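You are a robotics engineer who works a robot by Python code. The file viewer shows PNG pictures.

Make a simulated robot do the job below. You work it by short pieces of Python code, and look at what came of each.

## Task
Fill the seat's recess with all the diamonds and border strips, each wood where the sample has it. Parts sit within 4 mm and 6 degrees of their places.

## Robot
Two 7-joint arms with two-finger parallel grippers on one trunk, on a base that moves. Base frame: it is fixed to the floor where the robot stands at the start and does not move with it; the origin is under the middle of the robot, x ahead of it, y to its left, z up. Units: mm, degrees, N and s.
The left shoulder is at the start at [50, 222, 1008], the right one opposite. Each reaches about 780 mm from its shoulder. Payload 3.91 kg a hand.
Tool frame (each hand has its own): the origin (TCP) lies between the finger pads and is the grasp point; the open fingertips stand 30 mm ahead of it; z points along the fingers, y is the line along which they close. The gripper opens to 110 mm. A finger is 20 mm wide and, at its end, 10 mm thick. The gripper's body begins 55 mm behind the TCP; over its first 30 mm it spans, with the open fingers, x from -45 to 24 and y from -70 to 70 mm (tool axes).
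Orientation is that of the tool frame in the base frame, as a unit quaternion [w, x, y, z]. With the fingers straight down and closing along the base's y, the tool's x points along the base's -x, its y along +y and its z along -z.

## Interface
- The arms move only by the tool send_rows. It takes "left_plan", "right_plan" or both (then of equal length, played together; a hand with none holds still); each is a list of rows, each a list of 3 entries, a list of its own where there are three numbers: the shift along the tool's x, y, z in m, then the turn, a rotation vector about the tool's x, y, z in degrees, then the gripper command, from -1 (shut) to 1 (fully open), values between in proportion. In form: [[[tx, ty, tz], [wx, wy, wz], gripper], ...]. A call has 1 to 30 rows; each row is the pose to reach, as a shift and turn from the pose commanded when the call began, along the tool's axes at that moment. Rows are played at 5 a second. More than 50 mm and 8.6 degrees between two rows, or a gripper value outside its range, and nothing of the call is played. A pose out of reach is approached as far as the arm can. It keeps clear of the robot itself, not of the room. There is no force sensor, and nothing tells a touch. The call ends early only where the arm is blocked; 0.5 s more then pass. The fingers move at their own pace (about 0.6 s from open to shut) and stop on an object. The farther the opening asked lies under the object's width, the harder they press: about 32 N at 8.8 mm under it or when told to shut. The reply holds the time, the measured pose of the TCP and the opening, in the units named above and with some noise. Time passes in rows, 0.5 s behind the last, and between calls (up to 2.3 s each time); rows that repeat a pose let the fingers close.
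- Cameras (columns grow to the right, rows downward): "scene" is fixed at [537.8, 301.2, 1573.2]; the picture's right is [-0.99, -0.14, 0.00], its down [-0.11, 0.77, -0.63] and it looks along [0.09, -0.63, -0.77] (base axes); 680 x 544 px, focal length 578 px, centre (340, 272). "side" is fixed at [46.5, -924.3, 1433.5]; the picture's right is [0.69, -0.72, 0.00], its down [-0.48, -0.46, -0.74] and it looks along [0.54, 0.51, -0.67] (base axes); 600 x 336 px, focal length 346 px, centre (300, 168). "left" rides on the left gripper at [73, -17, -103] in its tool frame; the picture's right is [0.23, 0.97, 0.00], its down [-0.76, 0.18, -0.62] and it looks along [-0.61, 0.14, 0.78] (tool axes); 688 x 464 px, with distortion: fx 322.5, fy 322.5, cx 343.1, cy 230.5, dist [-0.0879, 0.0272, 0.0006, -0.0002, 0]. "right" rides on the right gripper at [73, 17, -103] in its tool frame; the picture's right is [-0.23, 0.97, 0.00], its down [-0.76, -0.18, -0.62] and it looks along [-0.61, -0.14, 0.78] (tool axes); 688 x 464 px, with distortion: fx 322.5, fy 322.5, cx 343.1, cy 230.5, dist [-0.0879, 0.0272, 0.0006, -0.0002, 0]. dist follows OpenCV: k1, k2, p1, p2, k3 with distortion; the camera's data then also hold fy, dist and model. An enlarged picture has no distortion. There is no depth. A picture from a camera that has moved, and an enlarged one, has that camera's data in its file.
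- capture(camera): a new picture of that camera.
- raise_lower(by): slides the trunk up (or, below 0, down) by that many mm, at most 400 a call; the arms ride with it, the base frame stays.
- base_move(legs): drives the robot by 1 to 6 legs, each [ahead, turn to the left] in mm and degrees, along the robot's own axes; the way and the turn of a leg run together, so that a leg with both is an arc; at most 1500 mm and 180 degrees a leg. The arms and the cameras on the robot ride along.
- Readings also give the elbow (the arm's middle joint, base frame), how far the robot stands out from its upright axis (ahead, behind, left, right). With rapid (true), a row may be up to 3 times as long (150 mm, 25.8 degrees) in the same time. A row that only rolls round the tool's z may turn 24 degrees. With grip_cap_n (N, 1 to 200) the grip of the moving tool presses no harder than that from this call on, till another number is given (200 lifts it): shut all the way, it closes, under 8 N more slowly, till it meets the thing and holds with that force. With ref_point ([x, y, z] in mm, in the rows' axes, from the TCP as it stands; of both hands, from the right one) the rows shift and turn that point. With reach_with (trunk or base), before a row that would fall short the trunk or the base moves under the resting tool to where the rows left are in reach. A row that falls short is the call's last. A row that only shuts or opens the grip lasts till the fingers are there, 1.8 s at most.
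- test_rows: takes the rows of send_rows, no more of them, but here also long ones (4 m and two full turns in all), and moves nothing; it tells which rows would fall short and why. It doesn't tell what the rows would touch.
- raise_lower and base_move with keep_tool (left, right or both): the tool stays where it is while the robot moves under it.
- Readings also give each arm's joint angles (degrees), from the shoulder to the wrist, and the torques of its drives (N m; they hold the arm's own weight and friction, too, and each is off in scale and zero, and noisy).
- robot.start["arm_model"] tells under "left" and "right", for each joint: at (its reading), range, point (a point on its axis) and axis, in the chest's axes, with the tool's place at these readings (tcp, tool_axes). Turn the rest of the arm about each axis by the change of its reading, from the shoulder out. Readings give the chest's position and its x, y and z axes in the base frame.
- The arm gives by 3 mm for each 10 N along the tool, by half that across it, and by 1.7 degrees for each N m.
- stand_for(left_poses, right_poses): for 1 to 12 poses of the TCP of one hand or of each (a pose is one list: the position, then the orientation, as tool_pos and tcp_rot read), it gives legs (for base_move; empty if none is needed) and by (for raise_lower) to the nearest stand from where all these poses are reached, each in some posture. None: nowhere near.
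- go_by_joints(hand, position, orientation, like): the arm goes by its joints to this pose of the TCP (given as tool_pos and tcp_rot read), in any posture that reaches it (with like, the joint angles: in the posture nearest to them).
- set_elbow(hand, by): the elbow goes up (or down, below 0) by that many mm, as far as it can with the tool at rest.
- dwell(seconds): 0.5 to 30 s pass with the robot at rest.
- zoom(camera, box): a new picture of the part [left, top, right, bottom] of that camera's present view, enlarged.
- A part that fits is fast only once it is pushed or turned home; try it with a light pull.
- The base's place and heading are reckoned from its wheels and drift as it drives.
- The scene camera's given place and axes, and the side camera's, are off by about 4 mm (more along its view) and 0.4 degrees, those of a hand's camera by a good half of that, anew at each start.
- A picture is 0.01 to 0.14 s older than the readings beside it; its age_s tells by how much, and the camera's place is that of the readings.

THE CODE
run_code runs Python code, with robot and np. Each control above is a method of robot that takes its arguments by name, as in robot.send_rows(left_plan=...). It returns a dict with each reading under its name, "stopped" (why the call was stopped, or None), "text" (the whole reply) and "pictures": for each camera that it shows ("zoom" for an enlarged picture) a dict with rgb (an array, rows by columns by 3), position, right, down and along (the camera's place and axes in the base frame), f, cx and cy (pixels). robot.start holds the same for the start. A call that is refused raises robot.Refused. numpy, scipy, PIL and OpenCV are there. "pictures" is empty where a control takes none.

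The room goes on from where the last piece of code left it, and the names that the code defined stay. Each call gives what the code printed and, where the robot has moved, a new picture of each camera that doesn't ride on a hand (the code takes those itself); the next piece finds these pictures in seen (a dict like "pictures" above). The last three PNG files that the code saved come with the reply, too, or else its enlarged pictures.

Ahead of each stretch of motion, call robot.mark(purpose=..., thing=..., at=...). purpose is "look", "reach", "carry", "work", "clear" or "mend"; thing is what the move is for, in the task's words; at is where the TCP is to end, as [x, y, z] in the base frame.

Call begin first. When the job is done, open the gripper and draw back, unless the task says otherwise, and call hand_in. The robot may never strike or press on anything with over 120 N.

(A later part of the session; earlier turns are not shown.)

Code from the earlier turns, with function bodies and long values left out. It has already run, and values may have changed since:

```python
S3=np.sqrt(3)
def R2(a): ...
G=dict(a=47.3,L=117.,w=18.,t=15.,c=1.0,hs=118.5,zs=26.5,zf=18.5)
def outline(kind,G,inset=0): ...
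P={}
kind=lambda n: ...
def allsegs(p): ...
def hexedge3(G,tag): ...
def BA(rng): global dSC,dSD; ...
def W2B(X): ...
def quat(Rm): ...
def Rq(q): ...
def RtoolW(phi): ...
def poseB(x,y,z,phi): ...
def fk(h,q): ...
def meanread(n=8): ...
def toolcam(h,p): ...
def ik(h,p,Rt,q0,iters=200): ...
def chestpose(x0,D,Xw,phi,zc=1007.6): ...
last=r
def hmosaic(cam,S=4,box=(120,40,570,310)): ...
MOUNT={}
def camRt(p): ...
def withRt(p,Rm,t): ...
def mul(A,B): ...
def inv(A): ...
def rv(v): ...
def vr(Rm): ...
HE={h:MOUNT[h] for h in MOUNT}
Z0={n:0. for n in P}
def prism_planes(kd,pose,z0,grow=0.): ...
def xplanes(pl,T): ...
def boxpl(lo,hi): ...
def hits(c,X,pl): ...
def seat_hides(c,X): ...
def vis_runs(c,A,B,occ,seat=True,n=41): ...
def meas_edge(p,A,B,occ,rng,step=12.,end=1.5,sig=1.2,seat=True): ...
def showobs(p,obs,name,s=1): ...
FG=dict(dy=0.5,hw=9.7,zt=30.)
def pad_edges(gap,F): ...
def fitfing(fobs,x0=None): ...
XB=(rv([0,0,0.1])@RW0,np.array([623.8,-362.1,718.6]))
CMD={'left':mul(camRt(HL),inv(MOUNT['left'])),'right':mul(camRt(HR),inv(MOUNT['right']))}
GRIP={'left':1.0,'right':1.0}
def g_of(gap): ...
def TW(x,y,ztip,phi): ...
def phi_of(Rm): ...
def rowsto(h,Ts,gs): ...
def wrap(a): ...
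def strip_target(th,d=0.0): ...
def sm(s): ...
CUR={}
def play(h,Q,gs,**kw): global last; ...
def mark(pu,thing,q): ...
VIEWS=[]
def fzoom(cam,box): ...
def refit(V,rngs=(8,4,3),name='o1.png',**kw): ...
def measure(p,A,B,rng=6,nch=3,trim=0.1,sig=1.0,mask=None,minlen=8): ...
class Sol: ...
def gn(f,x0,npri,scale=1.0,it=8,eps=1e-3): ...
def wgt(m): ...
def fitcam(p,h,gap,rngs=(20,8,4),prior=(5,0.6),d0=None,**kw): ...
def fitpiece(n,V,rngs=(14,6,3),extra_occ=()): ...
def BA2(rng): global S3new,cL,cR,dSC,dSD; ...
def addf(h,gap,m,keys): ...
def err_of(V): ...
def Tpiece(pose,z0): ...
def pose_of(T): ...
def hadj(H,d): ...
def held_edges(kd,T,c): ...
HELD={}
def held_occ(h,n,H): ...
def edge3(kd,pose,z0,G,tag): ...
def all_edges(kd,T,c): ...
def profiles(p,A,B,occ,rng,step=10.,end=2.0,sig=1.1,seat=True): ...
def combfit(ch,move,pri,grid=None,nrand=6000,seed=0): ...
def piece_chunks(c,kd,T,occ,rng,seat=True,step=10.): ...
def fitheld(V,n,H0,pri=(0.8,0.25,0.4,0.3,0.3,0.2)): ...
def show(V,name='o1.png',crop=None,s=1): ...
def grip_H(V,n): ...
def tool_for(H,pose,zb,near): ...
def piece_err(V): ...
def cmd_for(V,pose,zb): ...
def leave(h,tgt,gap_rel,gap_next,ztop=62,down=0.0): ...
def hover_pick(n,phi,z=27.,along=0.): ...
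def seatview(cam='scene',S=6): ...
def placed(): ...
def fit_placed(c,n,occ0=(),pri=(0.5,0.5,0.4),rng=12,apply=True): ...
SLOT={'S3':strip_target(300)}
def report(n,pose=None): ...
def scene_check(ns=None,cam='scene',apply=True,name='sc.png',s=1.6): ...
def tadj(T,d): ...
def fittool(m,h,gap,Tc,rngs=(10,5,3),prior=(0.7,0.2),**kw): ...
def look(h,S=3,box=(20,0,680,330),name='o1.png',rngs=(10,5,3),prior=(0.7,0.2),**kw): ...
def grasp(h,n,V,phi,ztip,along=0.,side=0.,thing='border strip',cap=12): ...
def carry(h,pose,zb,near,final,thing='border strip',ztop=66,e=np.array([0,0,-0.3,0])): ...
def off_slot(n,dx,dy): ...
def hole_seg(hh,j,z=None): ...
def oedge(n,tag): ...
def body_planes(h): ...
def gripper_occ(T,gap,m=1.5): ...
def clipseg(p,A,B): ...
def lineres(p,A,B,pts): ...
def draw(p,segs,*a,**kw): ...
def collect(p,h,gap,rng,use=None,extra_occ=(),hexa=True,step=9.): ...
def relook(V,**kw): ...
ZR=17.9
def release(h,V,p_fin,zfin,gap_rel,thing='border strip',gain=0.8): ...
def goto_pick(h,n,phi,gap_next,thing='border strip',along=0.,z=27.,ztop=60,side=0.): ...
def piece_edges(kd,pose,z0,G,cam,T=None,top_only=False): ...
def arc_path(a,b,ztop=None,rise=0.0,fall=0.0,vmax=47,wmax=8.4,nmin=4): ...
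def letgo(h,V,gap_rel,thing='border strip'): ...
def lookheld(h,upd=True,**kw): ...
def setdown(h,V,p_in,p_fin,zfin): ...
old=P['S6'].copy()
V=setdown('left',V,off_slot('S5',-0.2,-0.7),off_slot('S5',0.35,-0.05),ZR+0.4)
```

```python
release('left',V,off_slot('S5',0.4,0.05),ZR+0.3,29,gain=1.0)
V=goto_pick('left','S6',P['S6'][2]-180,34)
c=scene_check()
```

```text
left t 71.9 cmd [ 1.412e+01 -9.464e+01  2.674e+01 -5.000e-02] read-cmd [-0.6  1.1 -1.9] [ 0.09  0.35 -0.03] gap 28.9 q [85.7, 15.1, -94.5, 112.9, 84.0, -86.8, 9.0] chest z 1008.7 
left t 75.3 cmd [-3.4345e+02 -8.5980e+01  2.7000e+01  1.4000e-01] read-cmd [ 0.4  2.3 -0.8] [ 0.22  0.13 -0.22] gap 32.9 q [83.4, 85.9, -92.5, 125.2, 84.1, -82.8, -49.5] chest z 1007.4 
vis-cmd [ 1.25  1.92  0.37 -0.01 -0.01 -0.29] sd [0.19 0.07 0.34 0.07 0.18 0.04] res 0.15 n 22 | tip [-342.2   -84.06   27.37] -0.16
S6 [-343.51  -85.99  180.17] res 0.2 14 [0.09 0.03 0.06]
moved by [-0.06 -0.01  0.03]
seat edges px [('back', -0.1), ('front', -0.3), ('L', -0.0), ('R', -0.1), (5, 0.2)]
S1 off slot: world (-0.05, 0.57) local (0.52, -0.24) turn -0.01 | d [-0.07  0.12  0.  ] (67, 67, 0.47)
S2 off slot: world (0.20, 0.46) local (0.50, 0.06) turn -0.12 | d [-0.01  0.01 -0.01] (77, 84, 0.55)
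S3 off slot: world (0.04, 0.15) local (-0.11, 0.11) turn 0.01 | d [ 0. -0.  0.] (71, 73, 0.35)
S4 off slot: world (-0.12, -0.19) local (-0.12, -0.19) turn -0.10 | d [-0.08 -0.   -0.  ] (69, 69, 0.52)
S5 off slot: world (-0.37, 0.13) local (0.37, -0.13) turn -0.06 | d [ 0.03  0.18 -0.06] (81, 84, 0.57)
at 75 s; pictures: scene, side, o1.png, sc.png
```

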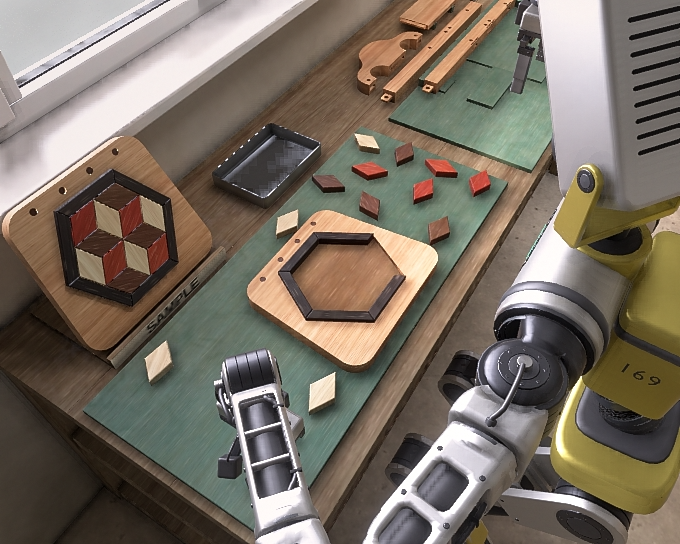

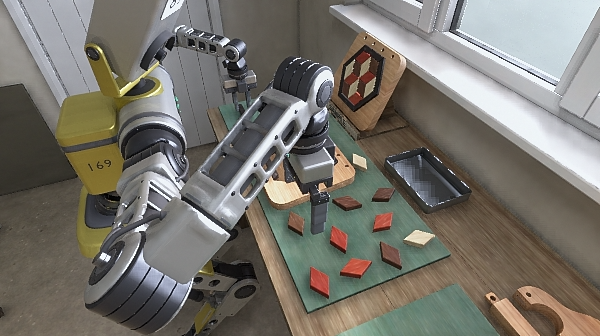

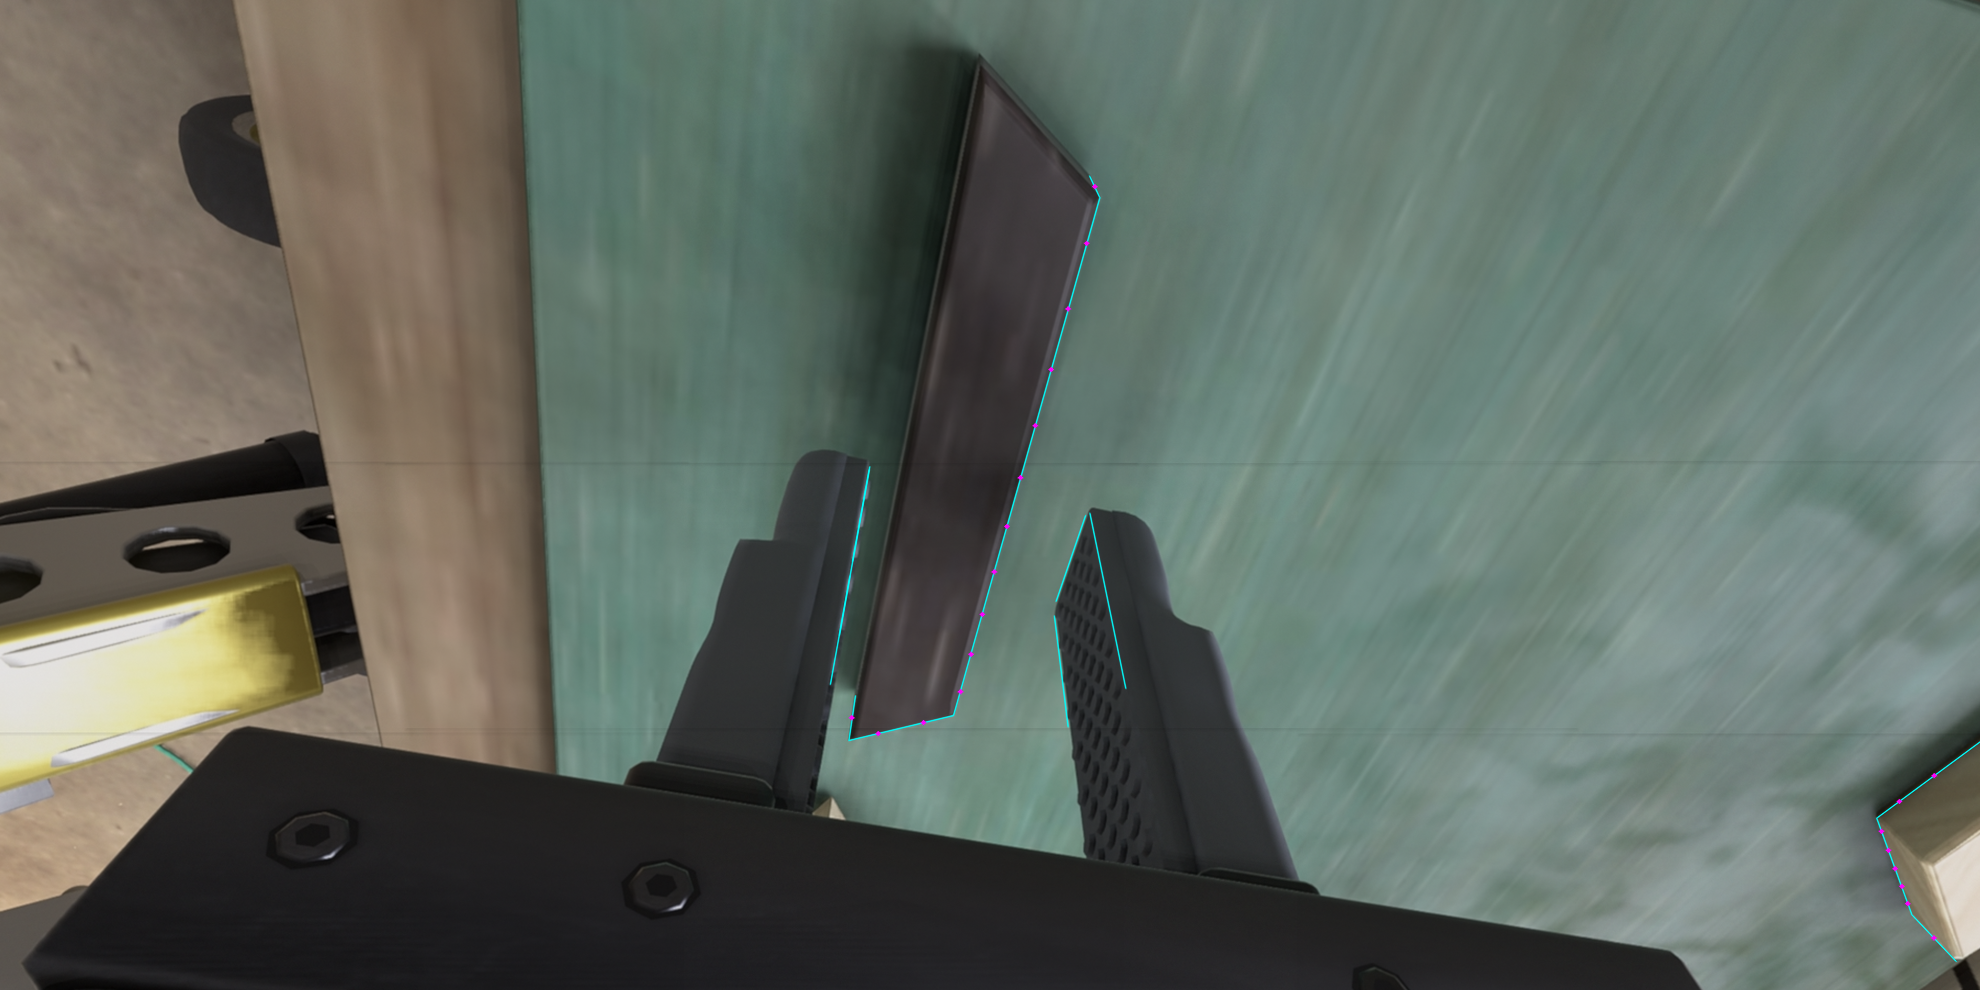

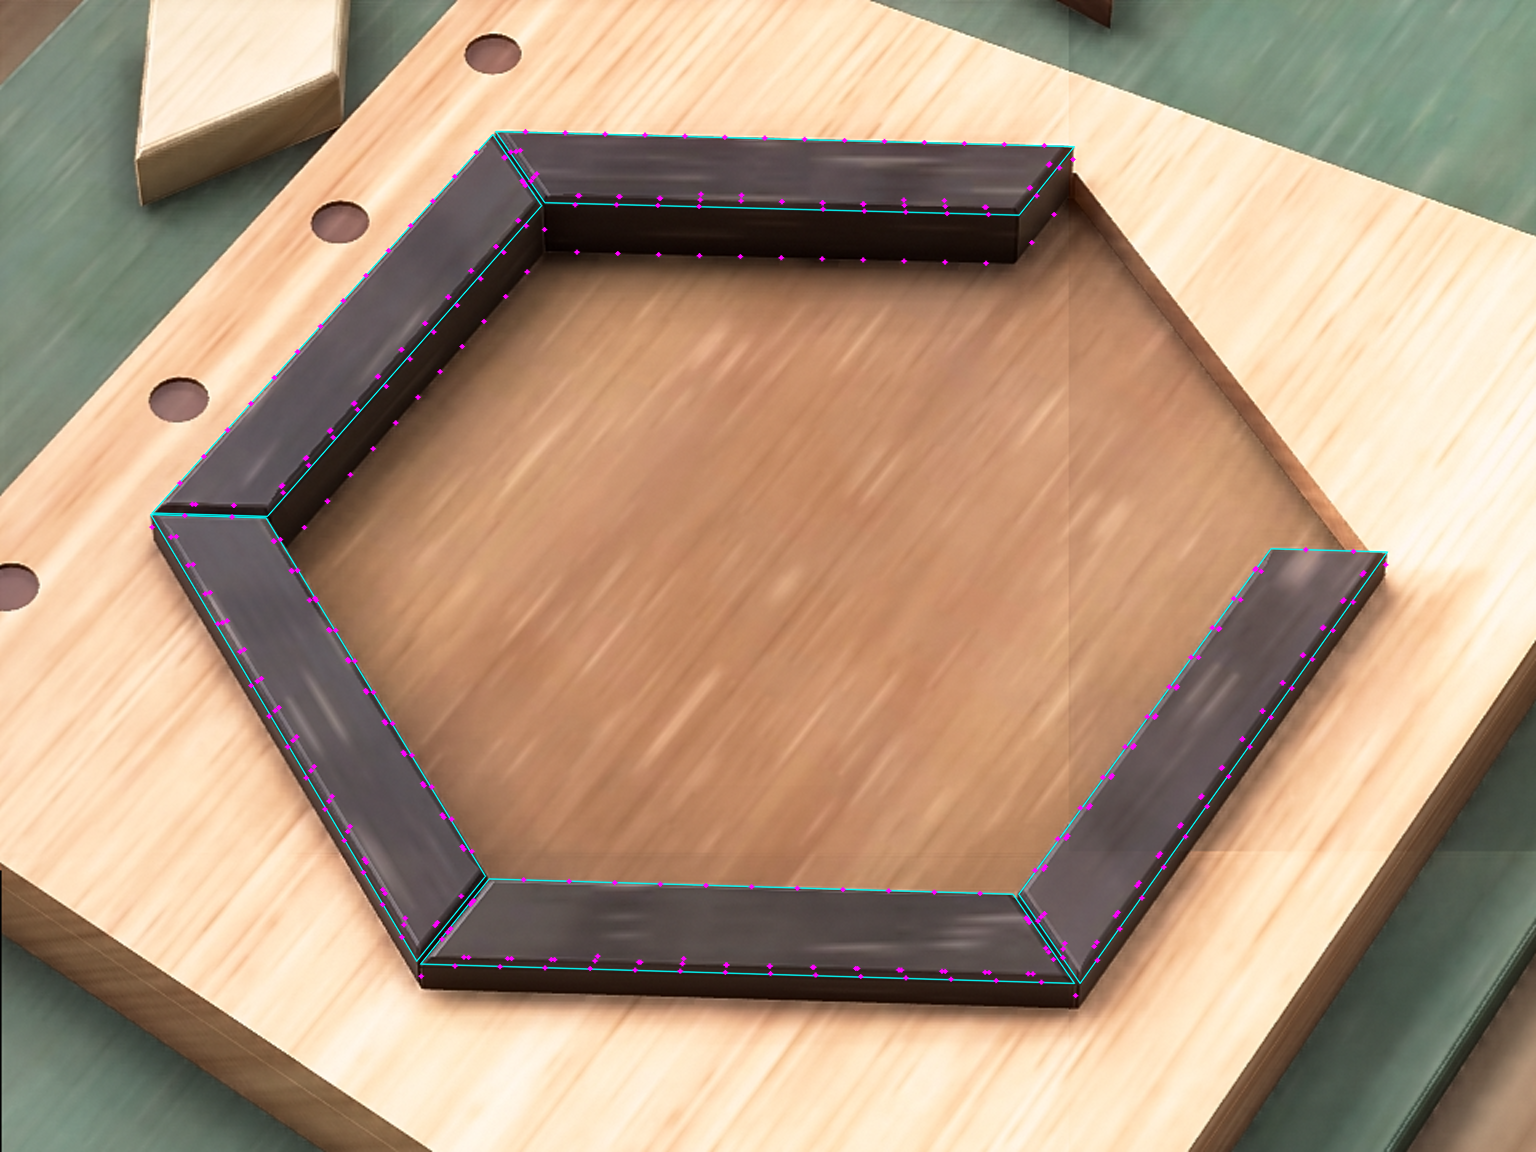

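```python
from scipy.optimize import minimize
def poly(kd,pose): return outline(kd,G)@R2(pose[2]).T+pose[:2]
def sep(A,B):
    best=-1e9
    for X,Y in((A,B),(B,A)):
        for i in range(4):
            d=X[(i+1)%4]-X[i]; nn=np.array([d[1],-d[0]])/np.linalg.norm(d); best=max(best,((Y-X[i])@nn).min())
    return best
def gaps(n,pose):
    A=poly(kind(n),pose); o={m:sep(A,poly(kind(m),P[m])) for m in placed() if m!=n}
    ang=np.radians(30+60*np.arange(6)); o['wall']=G['hs']*S3/2-(A@np.stack([np.cos(ang),np.sin(ang)])).max()
    return {k_:round(float(v),2) for k_,v in o.items() if v<4}
def centre_in(n,cap=1.3):
    s=SLOT[n]; best=None
    f=lambda x:-min(cap,min(gaps_raw(n,np.r_[s[:2]+x,s[2]])))+0.02*np.linalg.norm(x)
    for x0 in([0,0],[0.7,0.7],[-0.7,0.7],[0,-1]):
        r_=minimize(f,np.array(x0,float),method='Nelder-Mead',options=dict(xatol=0.01,fatol=0.003,initial_simplex=np.array([x0,np.add(x0,[0.5,0]),np.add(x0,[0,0.5])])))
        if best is None or r_.fun<best.fun: best=r_
    p=np.r_[s[:2]+best.x,s[2]]; print('entry',report(n,p),gaps(n,p)); return p
def gaps_raw(n,pose):
    A=poly(kind(n),pose); o=[sep(A,poly(kind(m),P[m])) for m in placed() if m!=n and np.linalg.norm(P[m][:2]-pose[:2])<115]
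    ang=np.radians(30+60*np.arange(6)); return o+[G['hs']*S3/2-(A@np.stack([np.cos(ang),np.sin(ang)])).max()]
SLOT['S6']=strip_target(240); pin=centre_in('S6')
V=grasp('left','S6',V,P['S6'][2]-180,9.0)
V=carry('left',pin,37.5,60,(SLOT['S6'],ZR),e=np.array([0.0,0.3,-0.5,0]))
print(gaps('S6',pose_of(mul(V['T'],V['H']))))
```

```text
entry S6 off slot: world (-0.74, 0.35) local (0.07, -0.81) turn 0.00 {'S3': 0.81, 'S5': 0.8, 'wall': 0.81}
left t 78.0 cmd [-344.76  -87.91    8.63    0.46] read-cmd [-0.3  1.9 -0.2] [ 0.22  0.13 -0.14] gap 19.0 q [80.9, 86.0, -94.0, 124.8, 81.8, -79.7, -49.1] chest z 1007.4 
vis-cmd [-0.06  0.05  0.03  0.    0.01 -0.01] sd [0.61 0.65 0.68 0.19 0.2  0.14] res 0.2 n 4 | tip [-344.82  -87.87    8.67] 0.46
held d [ 0.57  0.06 -0.03  0.28 -0.19 -0.05] sd [0.04 0.03 0.05 0.13 0.16 0.04] (67, 72, 0.4) | in W [-344.03  -87.85 -179.49] z 0.03 tilt [-0.19  0.28]
H [-8.000e-01  1.000e-02  3.863e+01]
16 rows
left t 81.7 cmd [ 79.76 -47.35  46.63  59.95] read-cmd [-0.5  2.6 -1.1] [-0.1   0.35 -0.2 ] gap 19.0 q [88.2, 2.7, -92.3, 92.4, 88.2, -87.9, 60.5] chest z 1006.0 
vis-cmd [-0.43  0.97 -0.48  0.05  0.18 -0.22] sd [0.12 0.1  0.17 0.09 0.03 0.03] res 0.12 n 43 | tip [ 79.33 -46.38  46.16] 59.72
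held d [-0.01 -0.02 -0.02  0.18  0.13 -0.03] sd [0.04 0.03 0.05 0.13 0.14 0.04] (66, 68, 0.47) | in W [  79.73  -45.72 -120.2 ] z 37.54 tilt [-0.25  0.13]
S6 off slot: world (-1.15, 0.98) local (-0.27, -1.49) turn -0.20 z 37.54
{'S3': 0.23, 'S5': 0.66, 'wall': 0.93}
at 82 s; pictures: scene, side, o1.png
```

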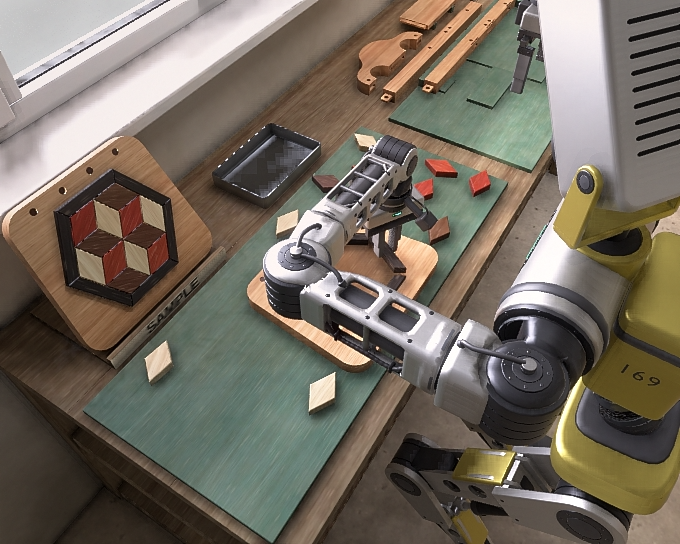

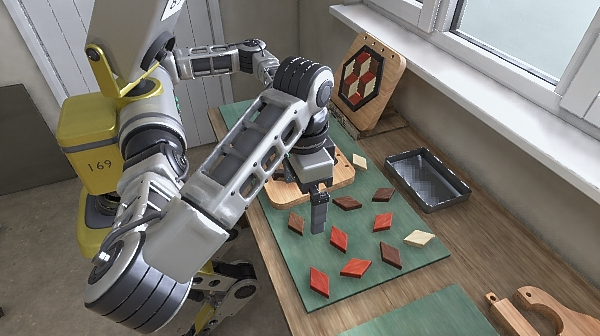

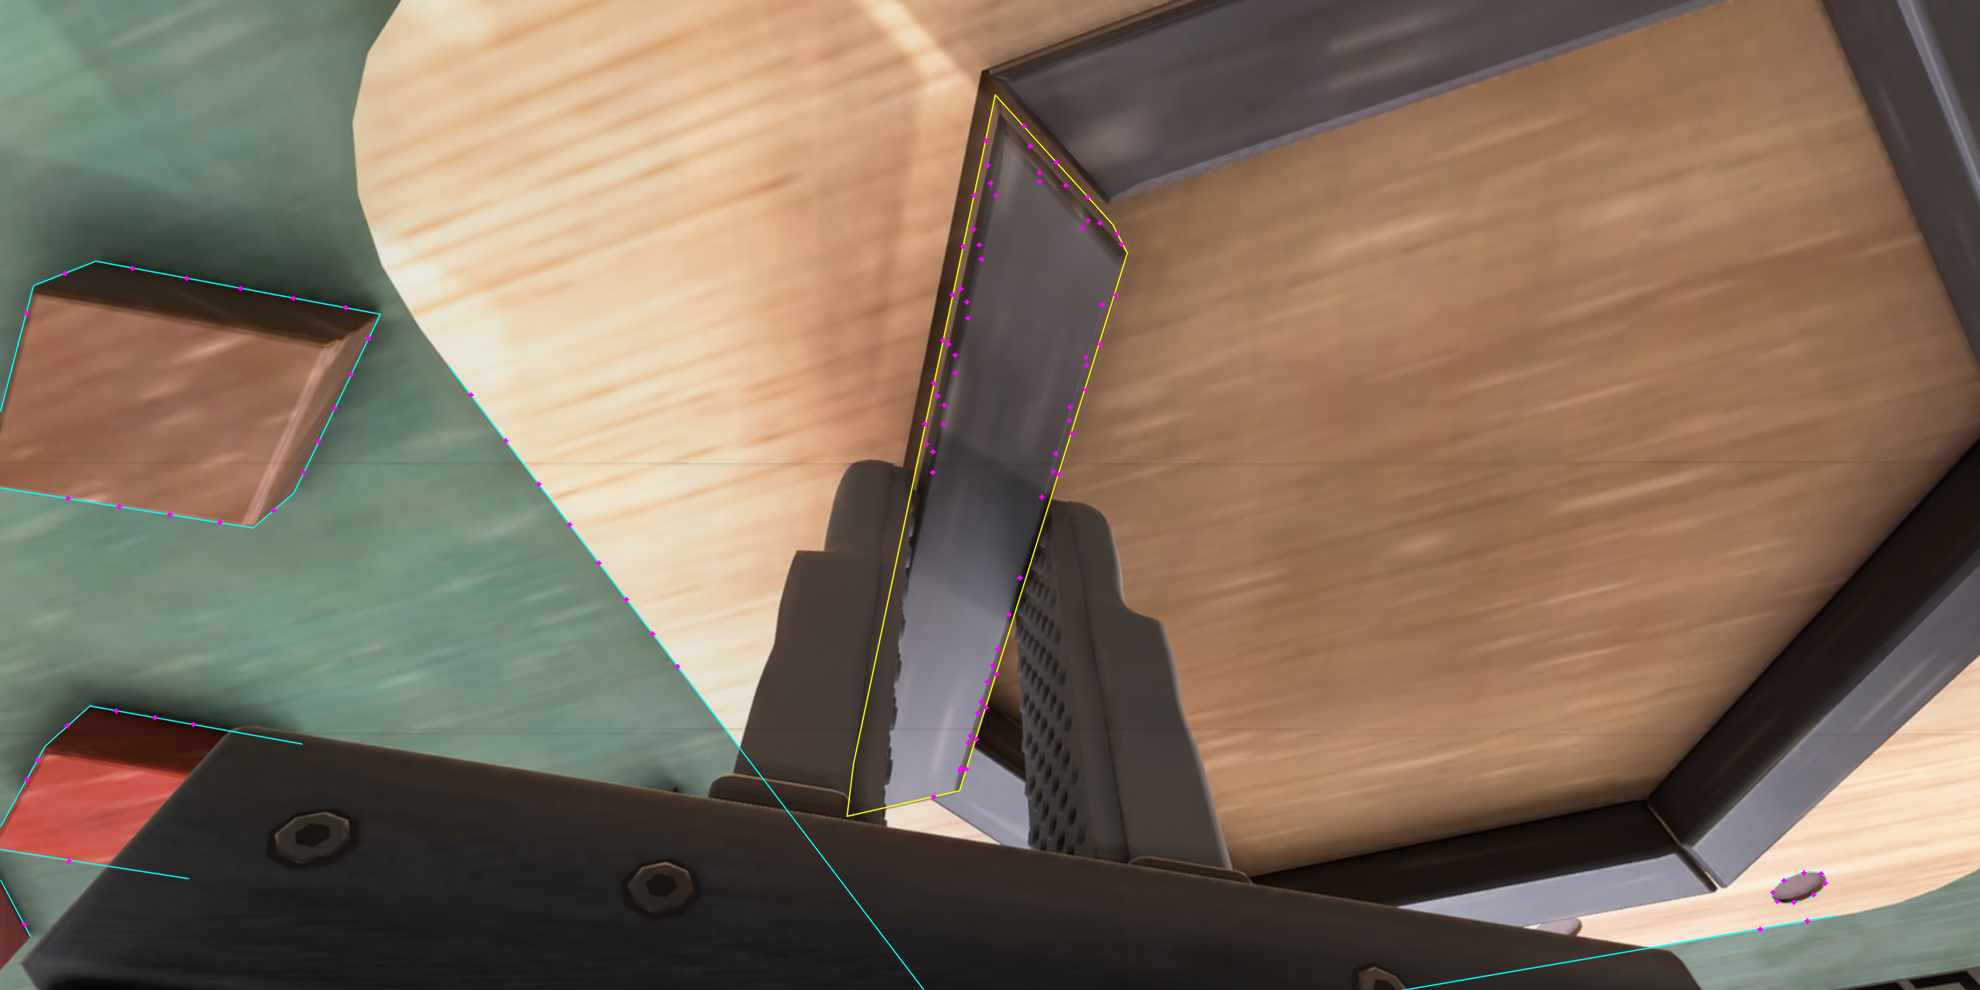

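```python
V=setdown('left',V,pin,off_slot('S6',0.05,-0.3),ZR+0.4)
print(gaps('S6',pose_of(mul(V['T'],V['H']))))
```

```text
left t 82.9 cmd [ 80.6  -48.21  27.39  60.14] read-cmd [-1.5  0.9 -3.3] [-0.1   0.23  0.17] gap 19.0 q [86.2, 2.5, -93.9, 92.1, 86.1, -86.3, 61.1] chest z 1006.0 
vis-cmd [-0.48  0.83 -1.04  0.08  0.17  0.08] sd [0.18 0.08 0.22 0.12 0.04 0.04] res 0.13 n 30 | tip [ 80.12 -47.39  26.35] 60.22
held d [-0.02 -0.02 -0.01 -0.23 -0.55  0.13] sd [0.05 0.03 0.05 0.14 0.16 0.05] (60, 64, 0.45) | in W [  80.56  -46.6  -119.83] z 17.75 tilt [-0.33 -0.5 ]
S6 off slot: world (-0.36, -0.02) local (0.20, -0.30) turn 0.31 z 17.74
{'S3': 0.98, 'S5': 1.03, 'wall': -0.02}
at 83 s; pictures: scene, side, o1.png
```

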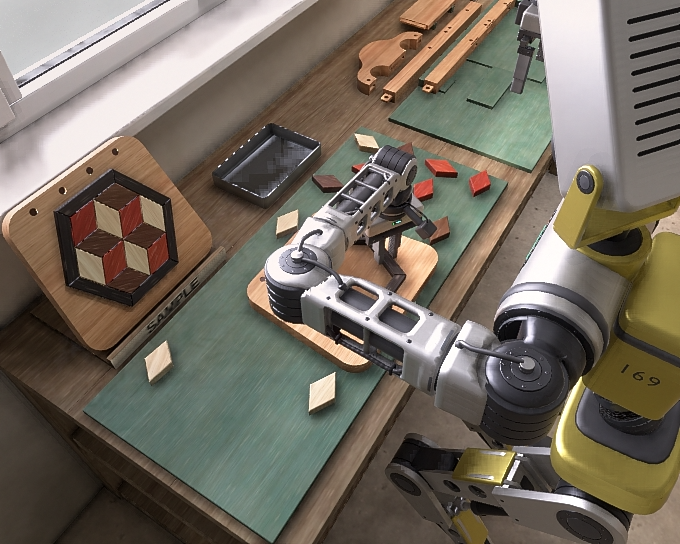

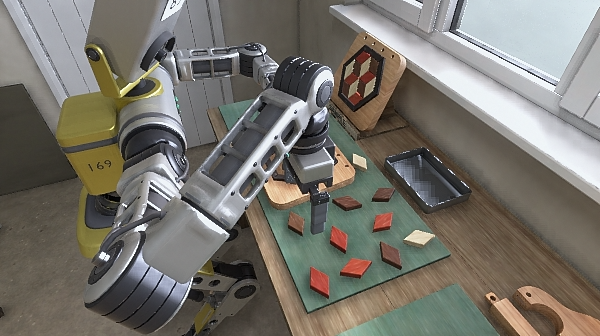

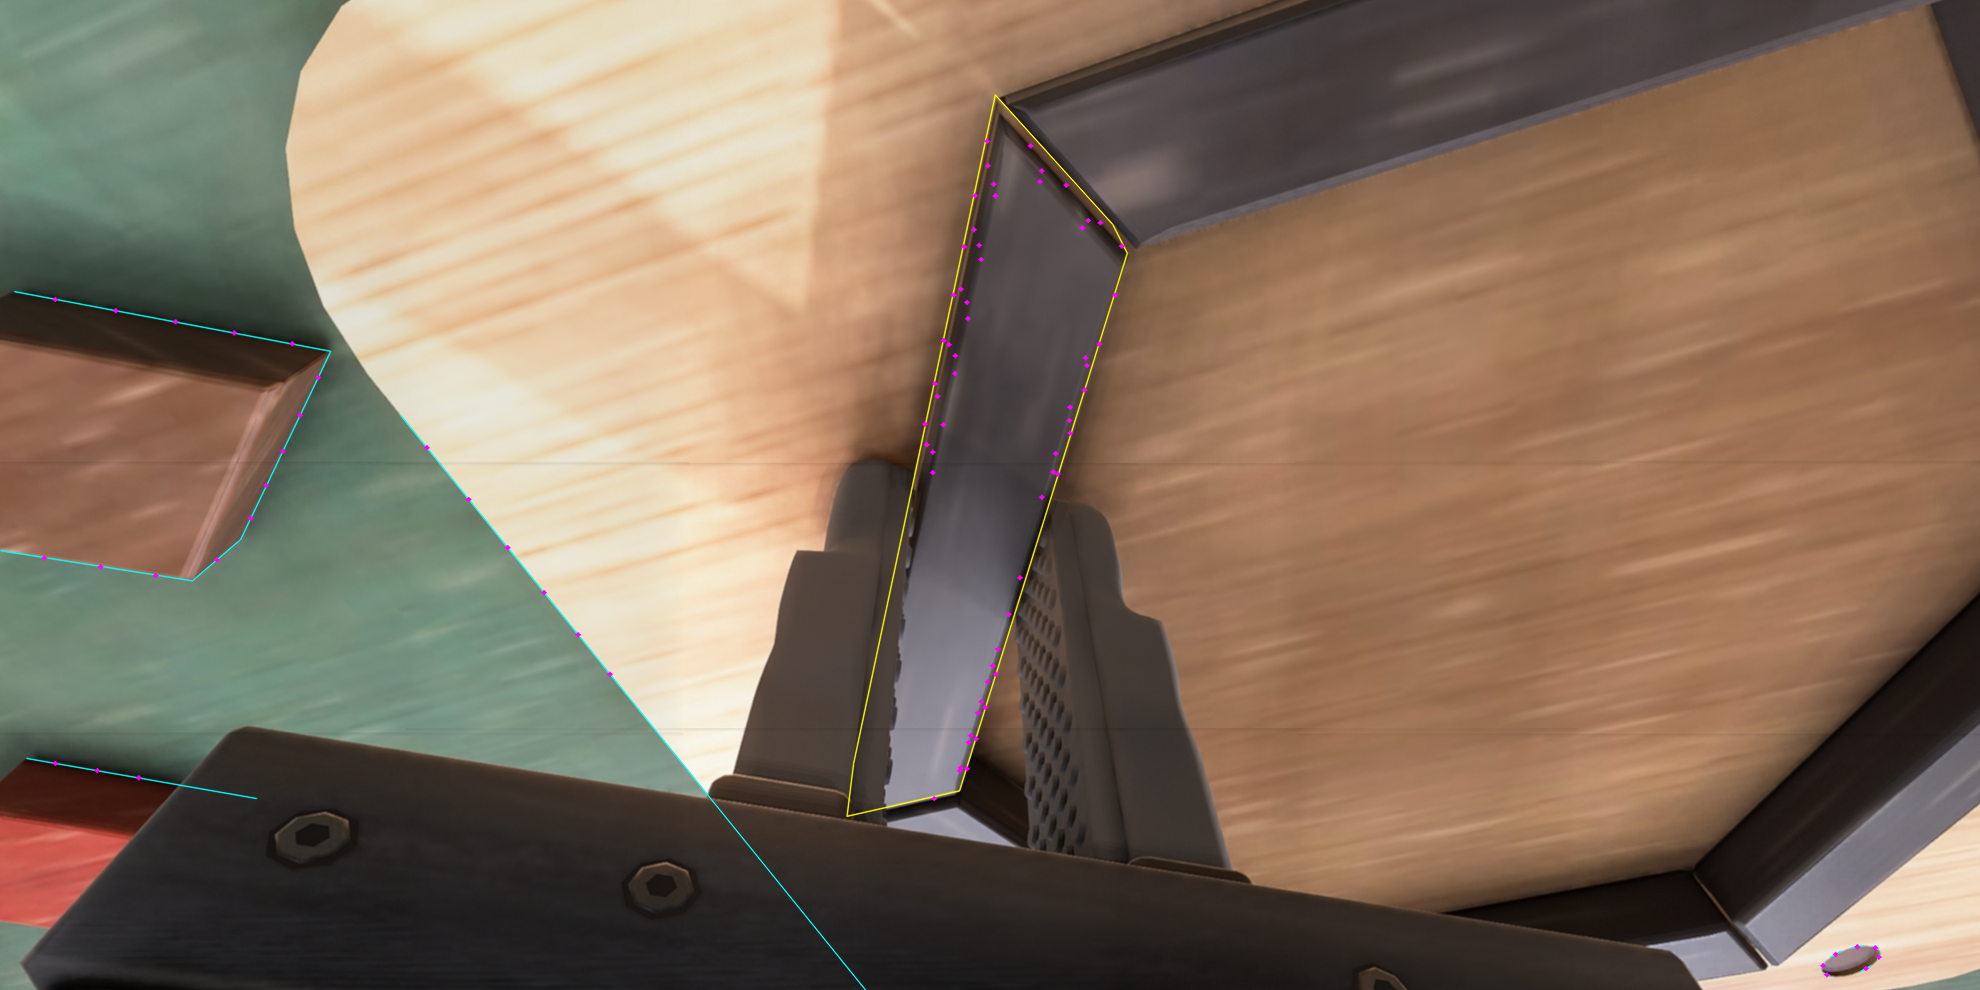

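```python
letgo('left',V,29)
def outer(b,r=72.): return np.r_[r*np.cos(np.radians(b)),r*np.sin(np.radians(b)),(b+90)%180]
def star(g,r=24*S3): return np.r_[r*np.cos(np.radians(g)),r*np.sin(np.radians(g)),g%180]
V=goto_pick('left','C2',P['C2'][2]+30,54,thing='pale diamond')
c=scene_check()
```

```text
left t 83.5 cmd [ 80.6  -48.21  27.39  60.14] read-cmd [-1.5  0.8 -3.4] [0.01 0.23 0.17] gap 28.8 q [86.2, 2.5, -94.0, 92.1, 86.0, -86.3, 61.1] chest z 1005.9 
left t 86.4 cmd [-212.91  -95.12   27.     31.28] read-cmd [-1.2  0.6  0.1] [0.14 0.08 0.07] gap 53.9 q [85.1, 64.6, -94.7, 133.6, 81.9, -84.9, 11.8] chest z 1006.3 
vis-cmd [ 0.12  0.09 -0.33  0.18 -0.02  0.03] sd [0.1  0.07 0.19 0.08 0.15 0.07] res 0.21 n 30 | tip [-212.79  -95.03   26.67] 31.31
C2 [-212.89  -95.12    1.3 ] res 0.34 22 [0.04 0.03 0.08]
moved by [0.02 0.   0.02]
seat edges px [('back', -0.1), ('front', -0.3), ('L', -0.0), ('R', -0.1)]
S1 off slot: world (-0.20, 0.84) local (0.83, -0.24) turn -0.04 | d [-0.15  0.27 -0.02] (41, 67, 0.54)
S2 off slot: world (0.40, 0.39) local (0.54, -0.15) turn 0.12 | d [ 0.21 -0.07  0.24] (53, 84, 0.57)
S3 off slot: world (0.12, -0.02) local (0.07, 0.09) turn 0.01 | d [ 0.08 -0.17  0.  ] (68, 70, 0.33)
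S4 off slot: world (-0.12, -0.22) local (-0.12, -0.22) turn -0.04 | d [-0.   -0.04  0.06] (69, 69, 0.38)
S5 off slot: world (-0.31, 0.12) local (0.31, -0.12) turn -0.11 | d [ 0.06 -0.01 -0.05] (83, 84, 0.61)
S6 off slot: world (-0.18, 0.21) local (-0.09, -0.26) turn 0.23 | d [ 0.18  0.23 -0.07] (97, 99, 0.6)
at 86 s; pictures: scene, side, o1.png, sc.png
```

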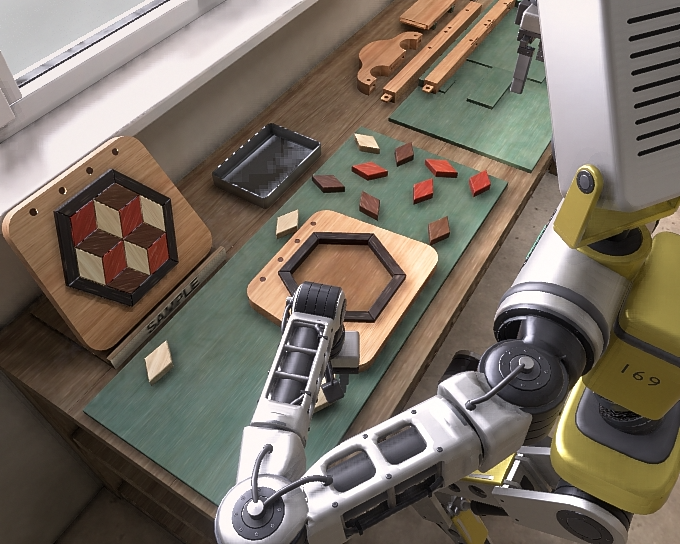

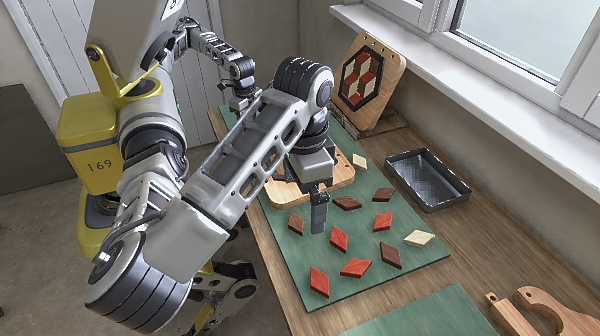

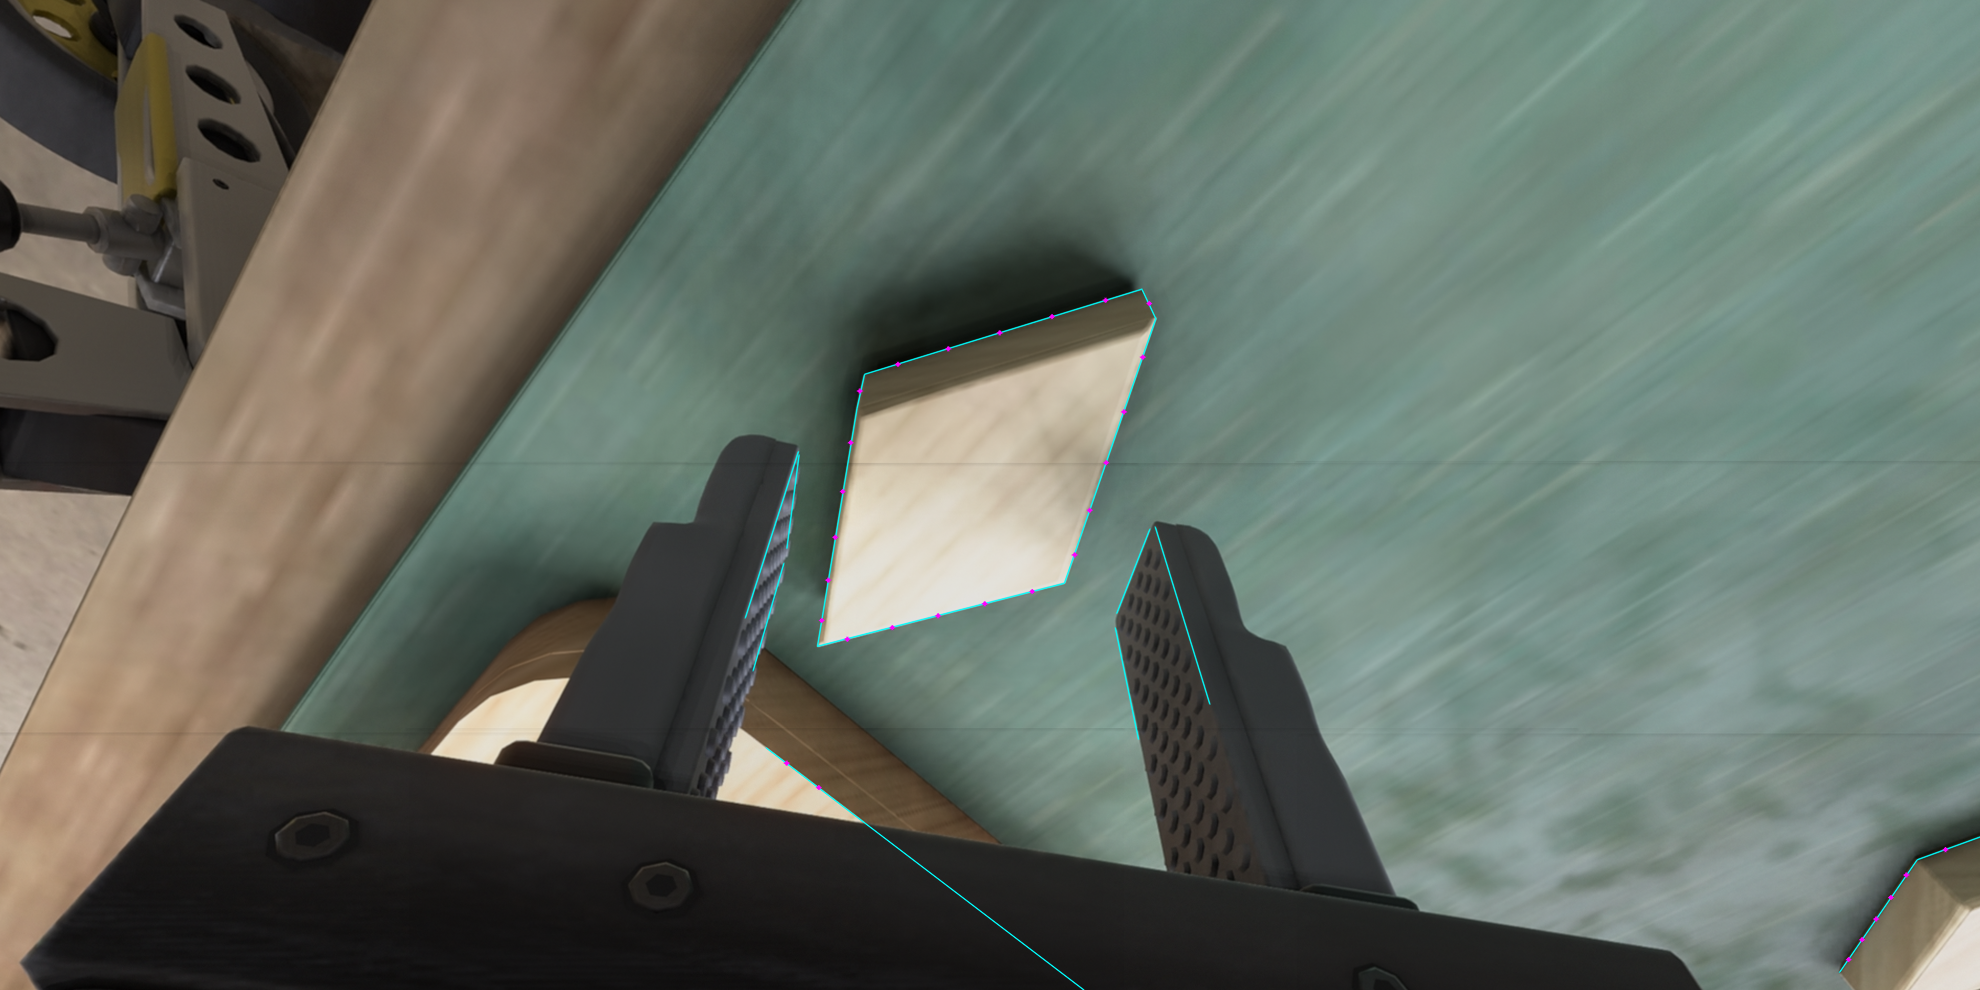

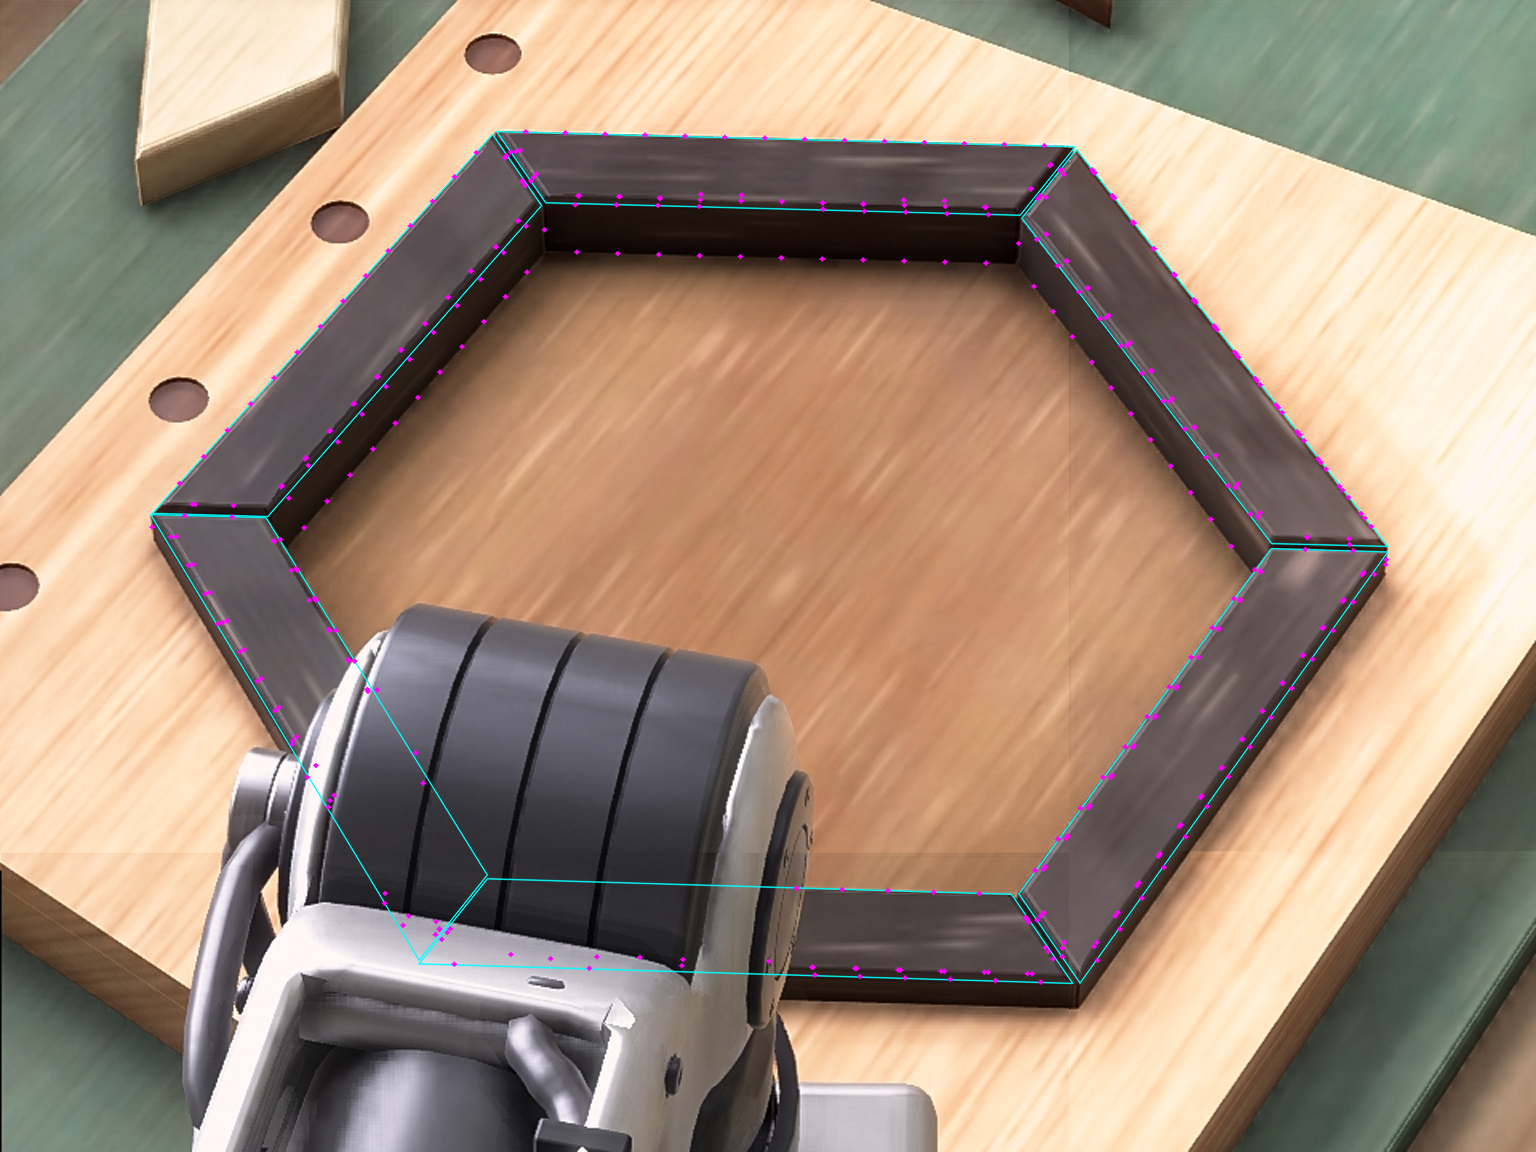

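```python
P['S1']=off_slot('S1',0.45,-0.22); P['S2']=off_slot('S2',0.5,0.03)+[0,0,-0.11]
_pe1=piece_edges
def piece_edges(kd,pose,z0,G,cam,T=None,top_only=False):
    E=_pe1(kd,pose,z0,G,cam,T)
    return [e for e in E if e[0][0] in 'st'] if (T is None and z0>1) else E
def look(h,S=3,box=(20,0,680,330),name='o1.png',rngs=(10,5,3),prior=(0.9,0.2),**kw):
    robot.capture(camera=h)
    m=hmosaic(h,S,box); gap=last[h+'_finger_gap']; Tc=mul(inv(XB),CMD[h])
    kw.setdefault('use',[n for n in P if Z0[n]==0 or (Z0[n] is not None and kind(n)=='S')])
    c,d,obs,e,sd=fittool(m,h,gap,Tc,rngs=rngs,prior=prior,**kw); T=mul(camRt(c),inv(HE[h]))
    print('vis-cmd',d.round(2),'sd',sd.round(2),'res',round(e,2),'n',sum(len(o[2]) for o in obs),'| tip',(T[1]+T[0][:,2]*30).round(2),round(phi_of(T[0]),2))
    V=dict(h=h,cam=c,TB=mul(camRt(m),inv(MOUNT[h])),cmd=CMD[h],gap=gap,obs=obs,T=T,d=d,P={k_:v.copy() for k_,v in P.items()},Z0=dict(Z0)); VIEWS.append(V)
    if len(VIEWS)>12: VIEWS[-13]['cam']=dict(VIEWS[-13]['cam'],rgb=None)
    if name:
        sg=[oedge(n,t) for n,t,_ in obs]+[(T[0]@a+T[1],T[0]@b+T[1]) for a,b in pad_edges(gap,FG).values()]
        draw(c,sg,name,pts=np.vstack([o[2] for o in obs]))
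    return V
def grasp(h,n,V,phi,ztip,along=0.,side=0.,thing='border strip',cap=12):
    e=err_of(V); q=hover_pick(n,phi,ztip,along); q[:2]+=side*np.array([-np.sin(np.radians(phi)),np.cos(np.radians(phi))])
    tgt=q-e; a=CUR[h]
    Q=np.array([tgt,tgt,tgt,tgt,tgt]); Q[0,2]=a[2]+0.35*(tgt[2]-a[2]); Q[1,2]=a[2]+0.8*(tgt[2]-a[2])
    mark('reach',thing,tgt); play(h,Q,[GRIP[h]]*4+[-1],grip_cap_n=cap)
    H0=grip_H({'T':TW(*q)},n); Z0[n]=None
    V2=look(h,name=None,extra_occ=held_occ(h,n,H0))
    H=fitheld(V2,n,H0,pri=(0.8,0.25,0.5,0.2,0.2,0.2)); HELD[h]=(n,H); print('H',H[1].round(2))
    if len(V2['obs']): show(V2,'o2.png',crop=(600,100,1500,900))
    return V2
def set_slot(h,n,slot,near):
    H=HELD[h][1]; a0=pose_of(mul(TW(0,0,0,near),H))[2]
    SLOT[n]=np.r_[slot[:2],a0+wrap(2*(slot[2]-a0))/2]; print('slot',SLOT[n].round(2),'hand',round(tool_for(H,SLOT[n],0,near)[3],1))
def radial(n,dr): s=SLOT[n]; return np.r_[s[:2]*(1+dr/np.linalg.norm(s[:2])),s[2]]
V=grasp('left','C2',V,P['C2'][2]+30,10.0,thing='pale diamond')
set_slot('left','C2',outer(0),120)
V=carry('left',radial('C2',-0.5),37.5,120,(SLOT['C2'],25),thing='pale diamond',e=np.array([0.0,0.3,-0.5,0]))
print(gaps('C2',pose_of(mul(V['T'],V['H']))))
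```

```text
left t 88.8 cmd [-213.01  -95.21   10.33   31.27] read-cmd [-1.2  2.1 -1.9] [0.14 0.08 0.08] gap 40.6 q [82.8, 64.1, -95.9, 132.6, 79.0, -83.1, 11.7] chest z 1006.3 
vis-cmd [-0.32  0.24  0.57  0.13  0.04  0.05] sd [0.85 0.87 0.72 0.16 0.2  0.19] res 0.08 n 2 | tip [-213.33  -94.97   10.9 ] 31.32
held d [ 1.18 -0.07 -0.21  0.   -0.03  0.03] sd [0.06 0.04 0.13 0.17 0.13 0.09] (56, 61, 0.41) | in W [-214.3   -95.62    1.3 ] z 1.11 tilt [ 0.01 -0.14]
H [ 1.17 -0.07 39.79]
slot [72.  0. 90.] hand 120.0
17 rows
left t 92.7 cmd [ 70.85   0.68  47.79 120.03] read-cmd [-1.2 -0.  -0.7] [ 0.05 -0.1   0.17] gap 40.6 q [87.7, 3.5, -92.1, 83.9, 87.9, -87.5, 111.5] chest z 1010.5 
vis-cmd [-0.54 -0.18 -0.62  0.14 -0.03 -0.01] sd [0.03 0.05 0.06 0.05 0.02 0.02] res 0.34 n 71 | tip [70.31  0.5  47.17] 120.02
held d [ 0.09  0.01  0.01 -0.14 -0.6   0.1 ] sd [0.03 0.04 0.05 0.17 0.15 0.09] (49, 57, 0.76) | in W [70.91 -0.43 89.89] z 37.36 tilt [ 0.4  -0.63]
C2 off slot: world (-1.09, -0.43) local (-0.43, 1.09) turn -0.11 z 37.36
{'S3': 2.17, 'S6': 1.24}
at 93 s; pictures: scene, side, o2.png, o1.png
```

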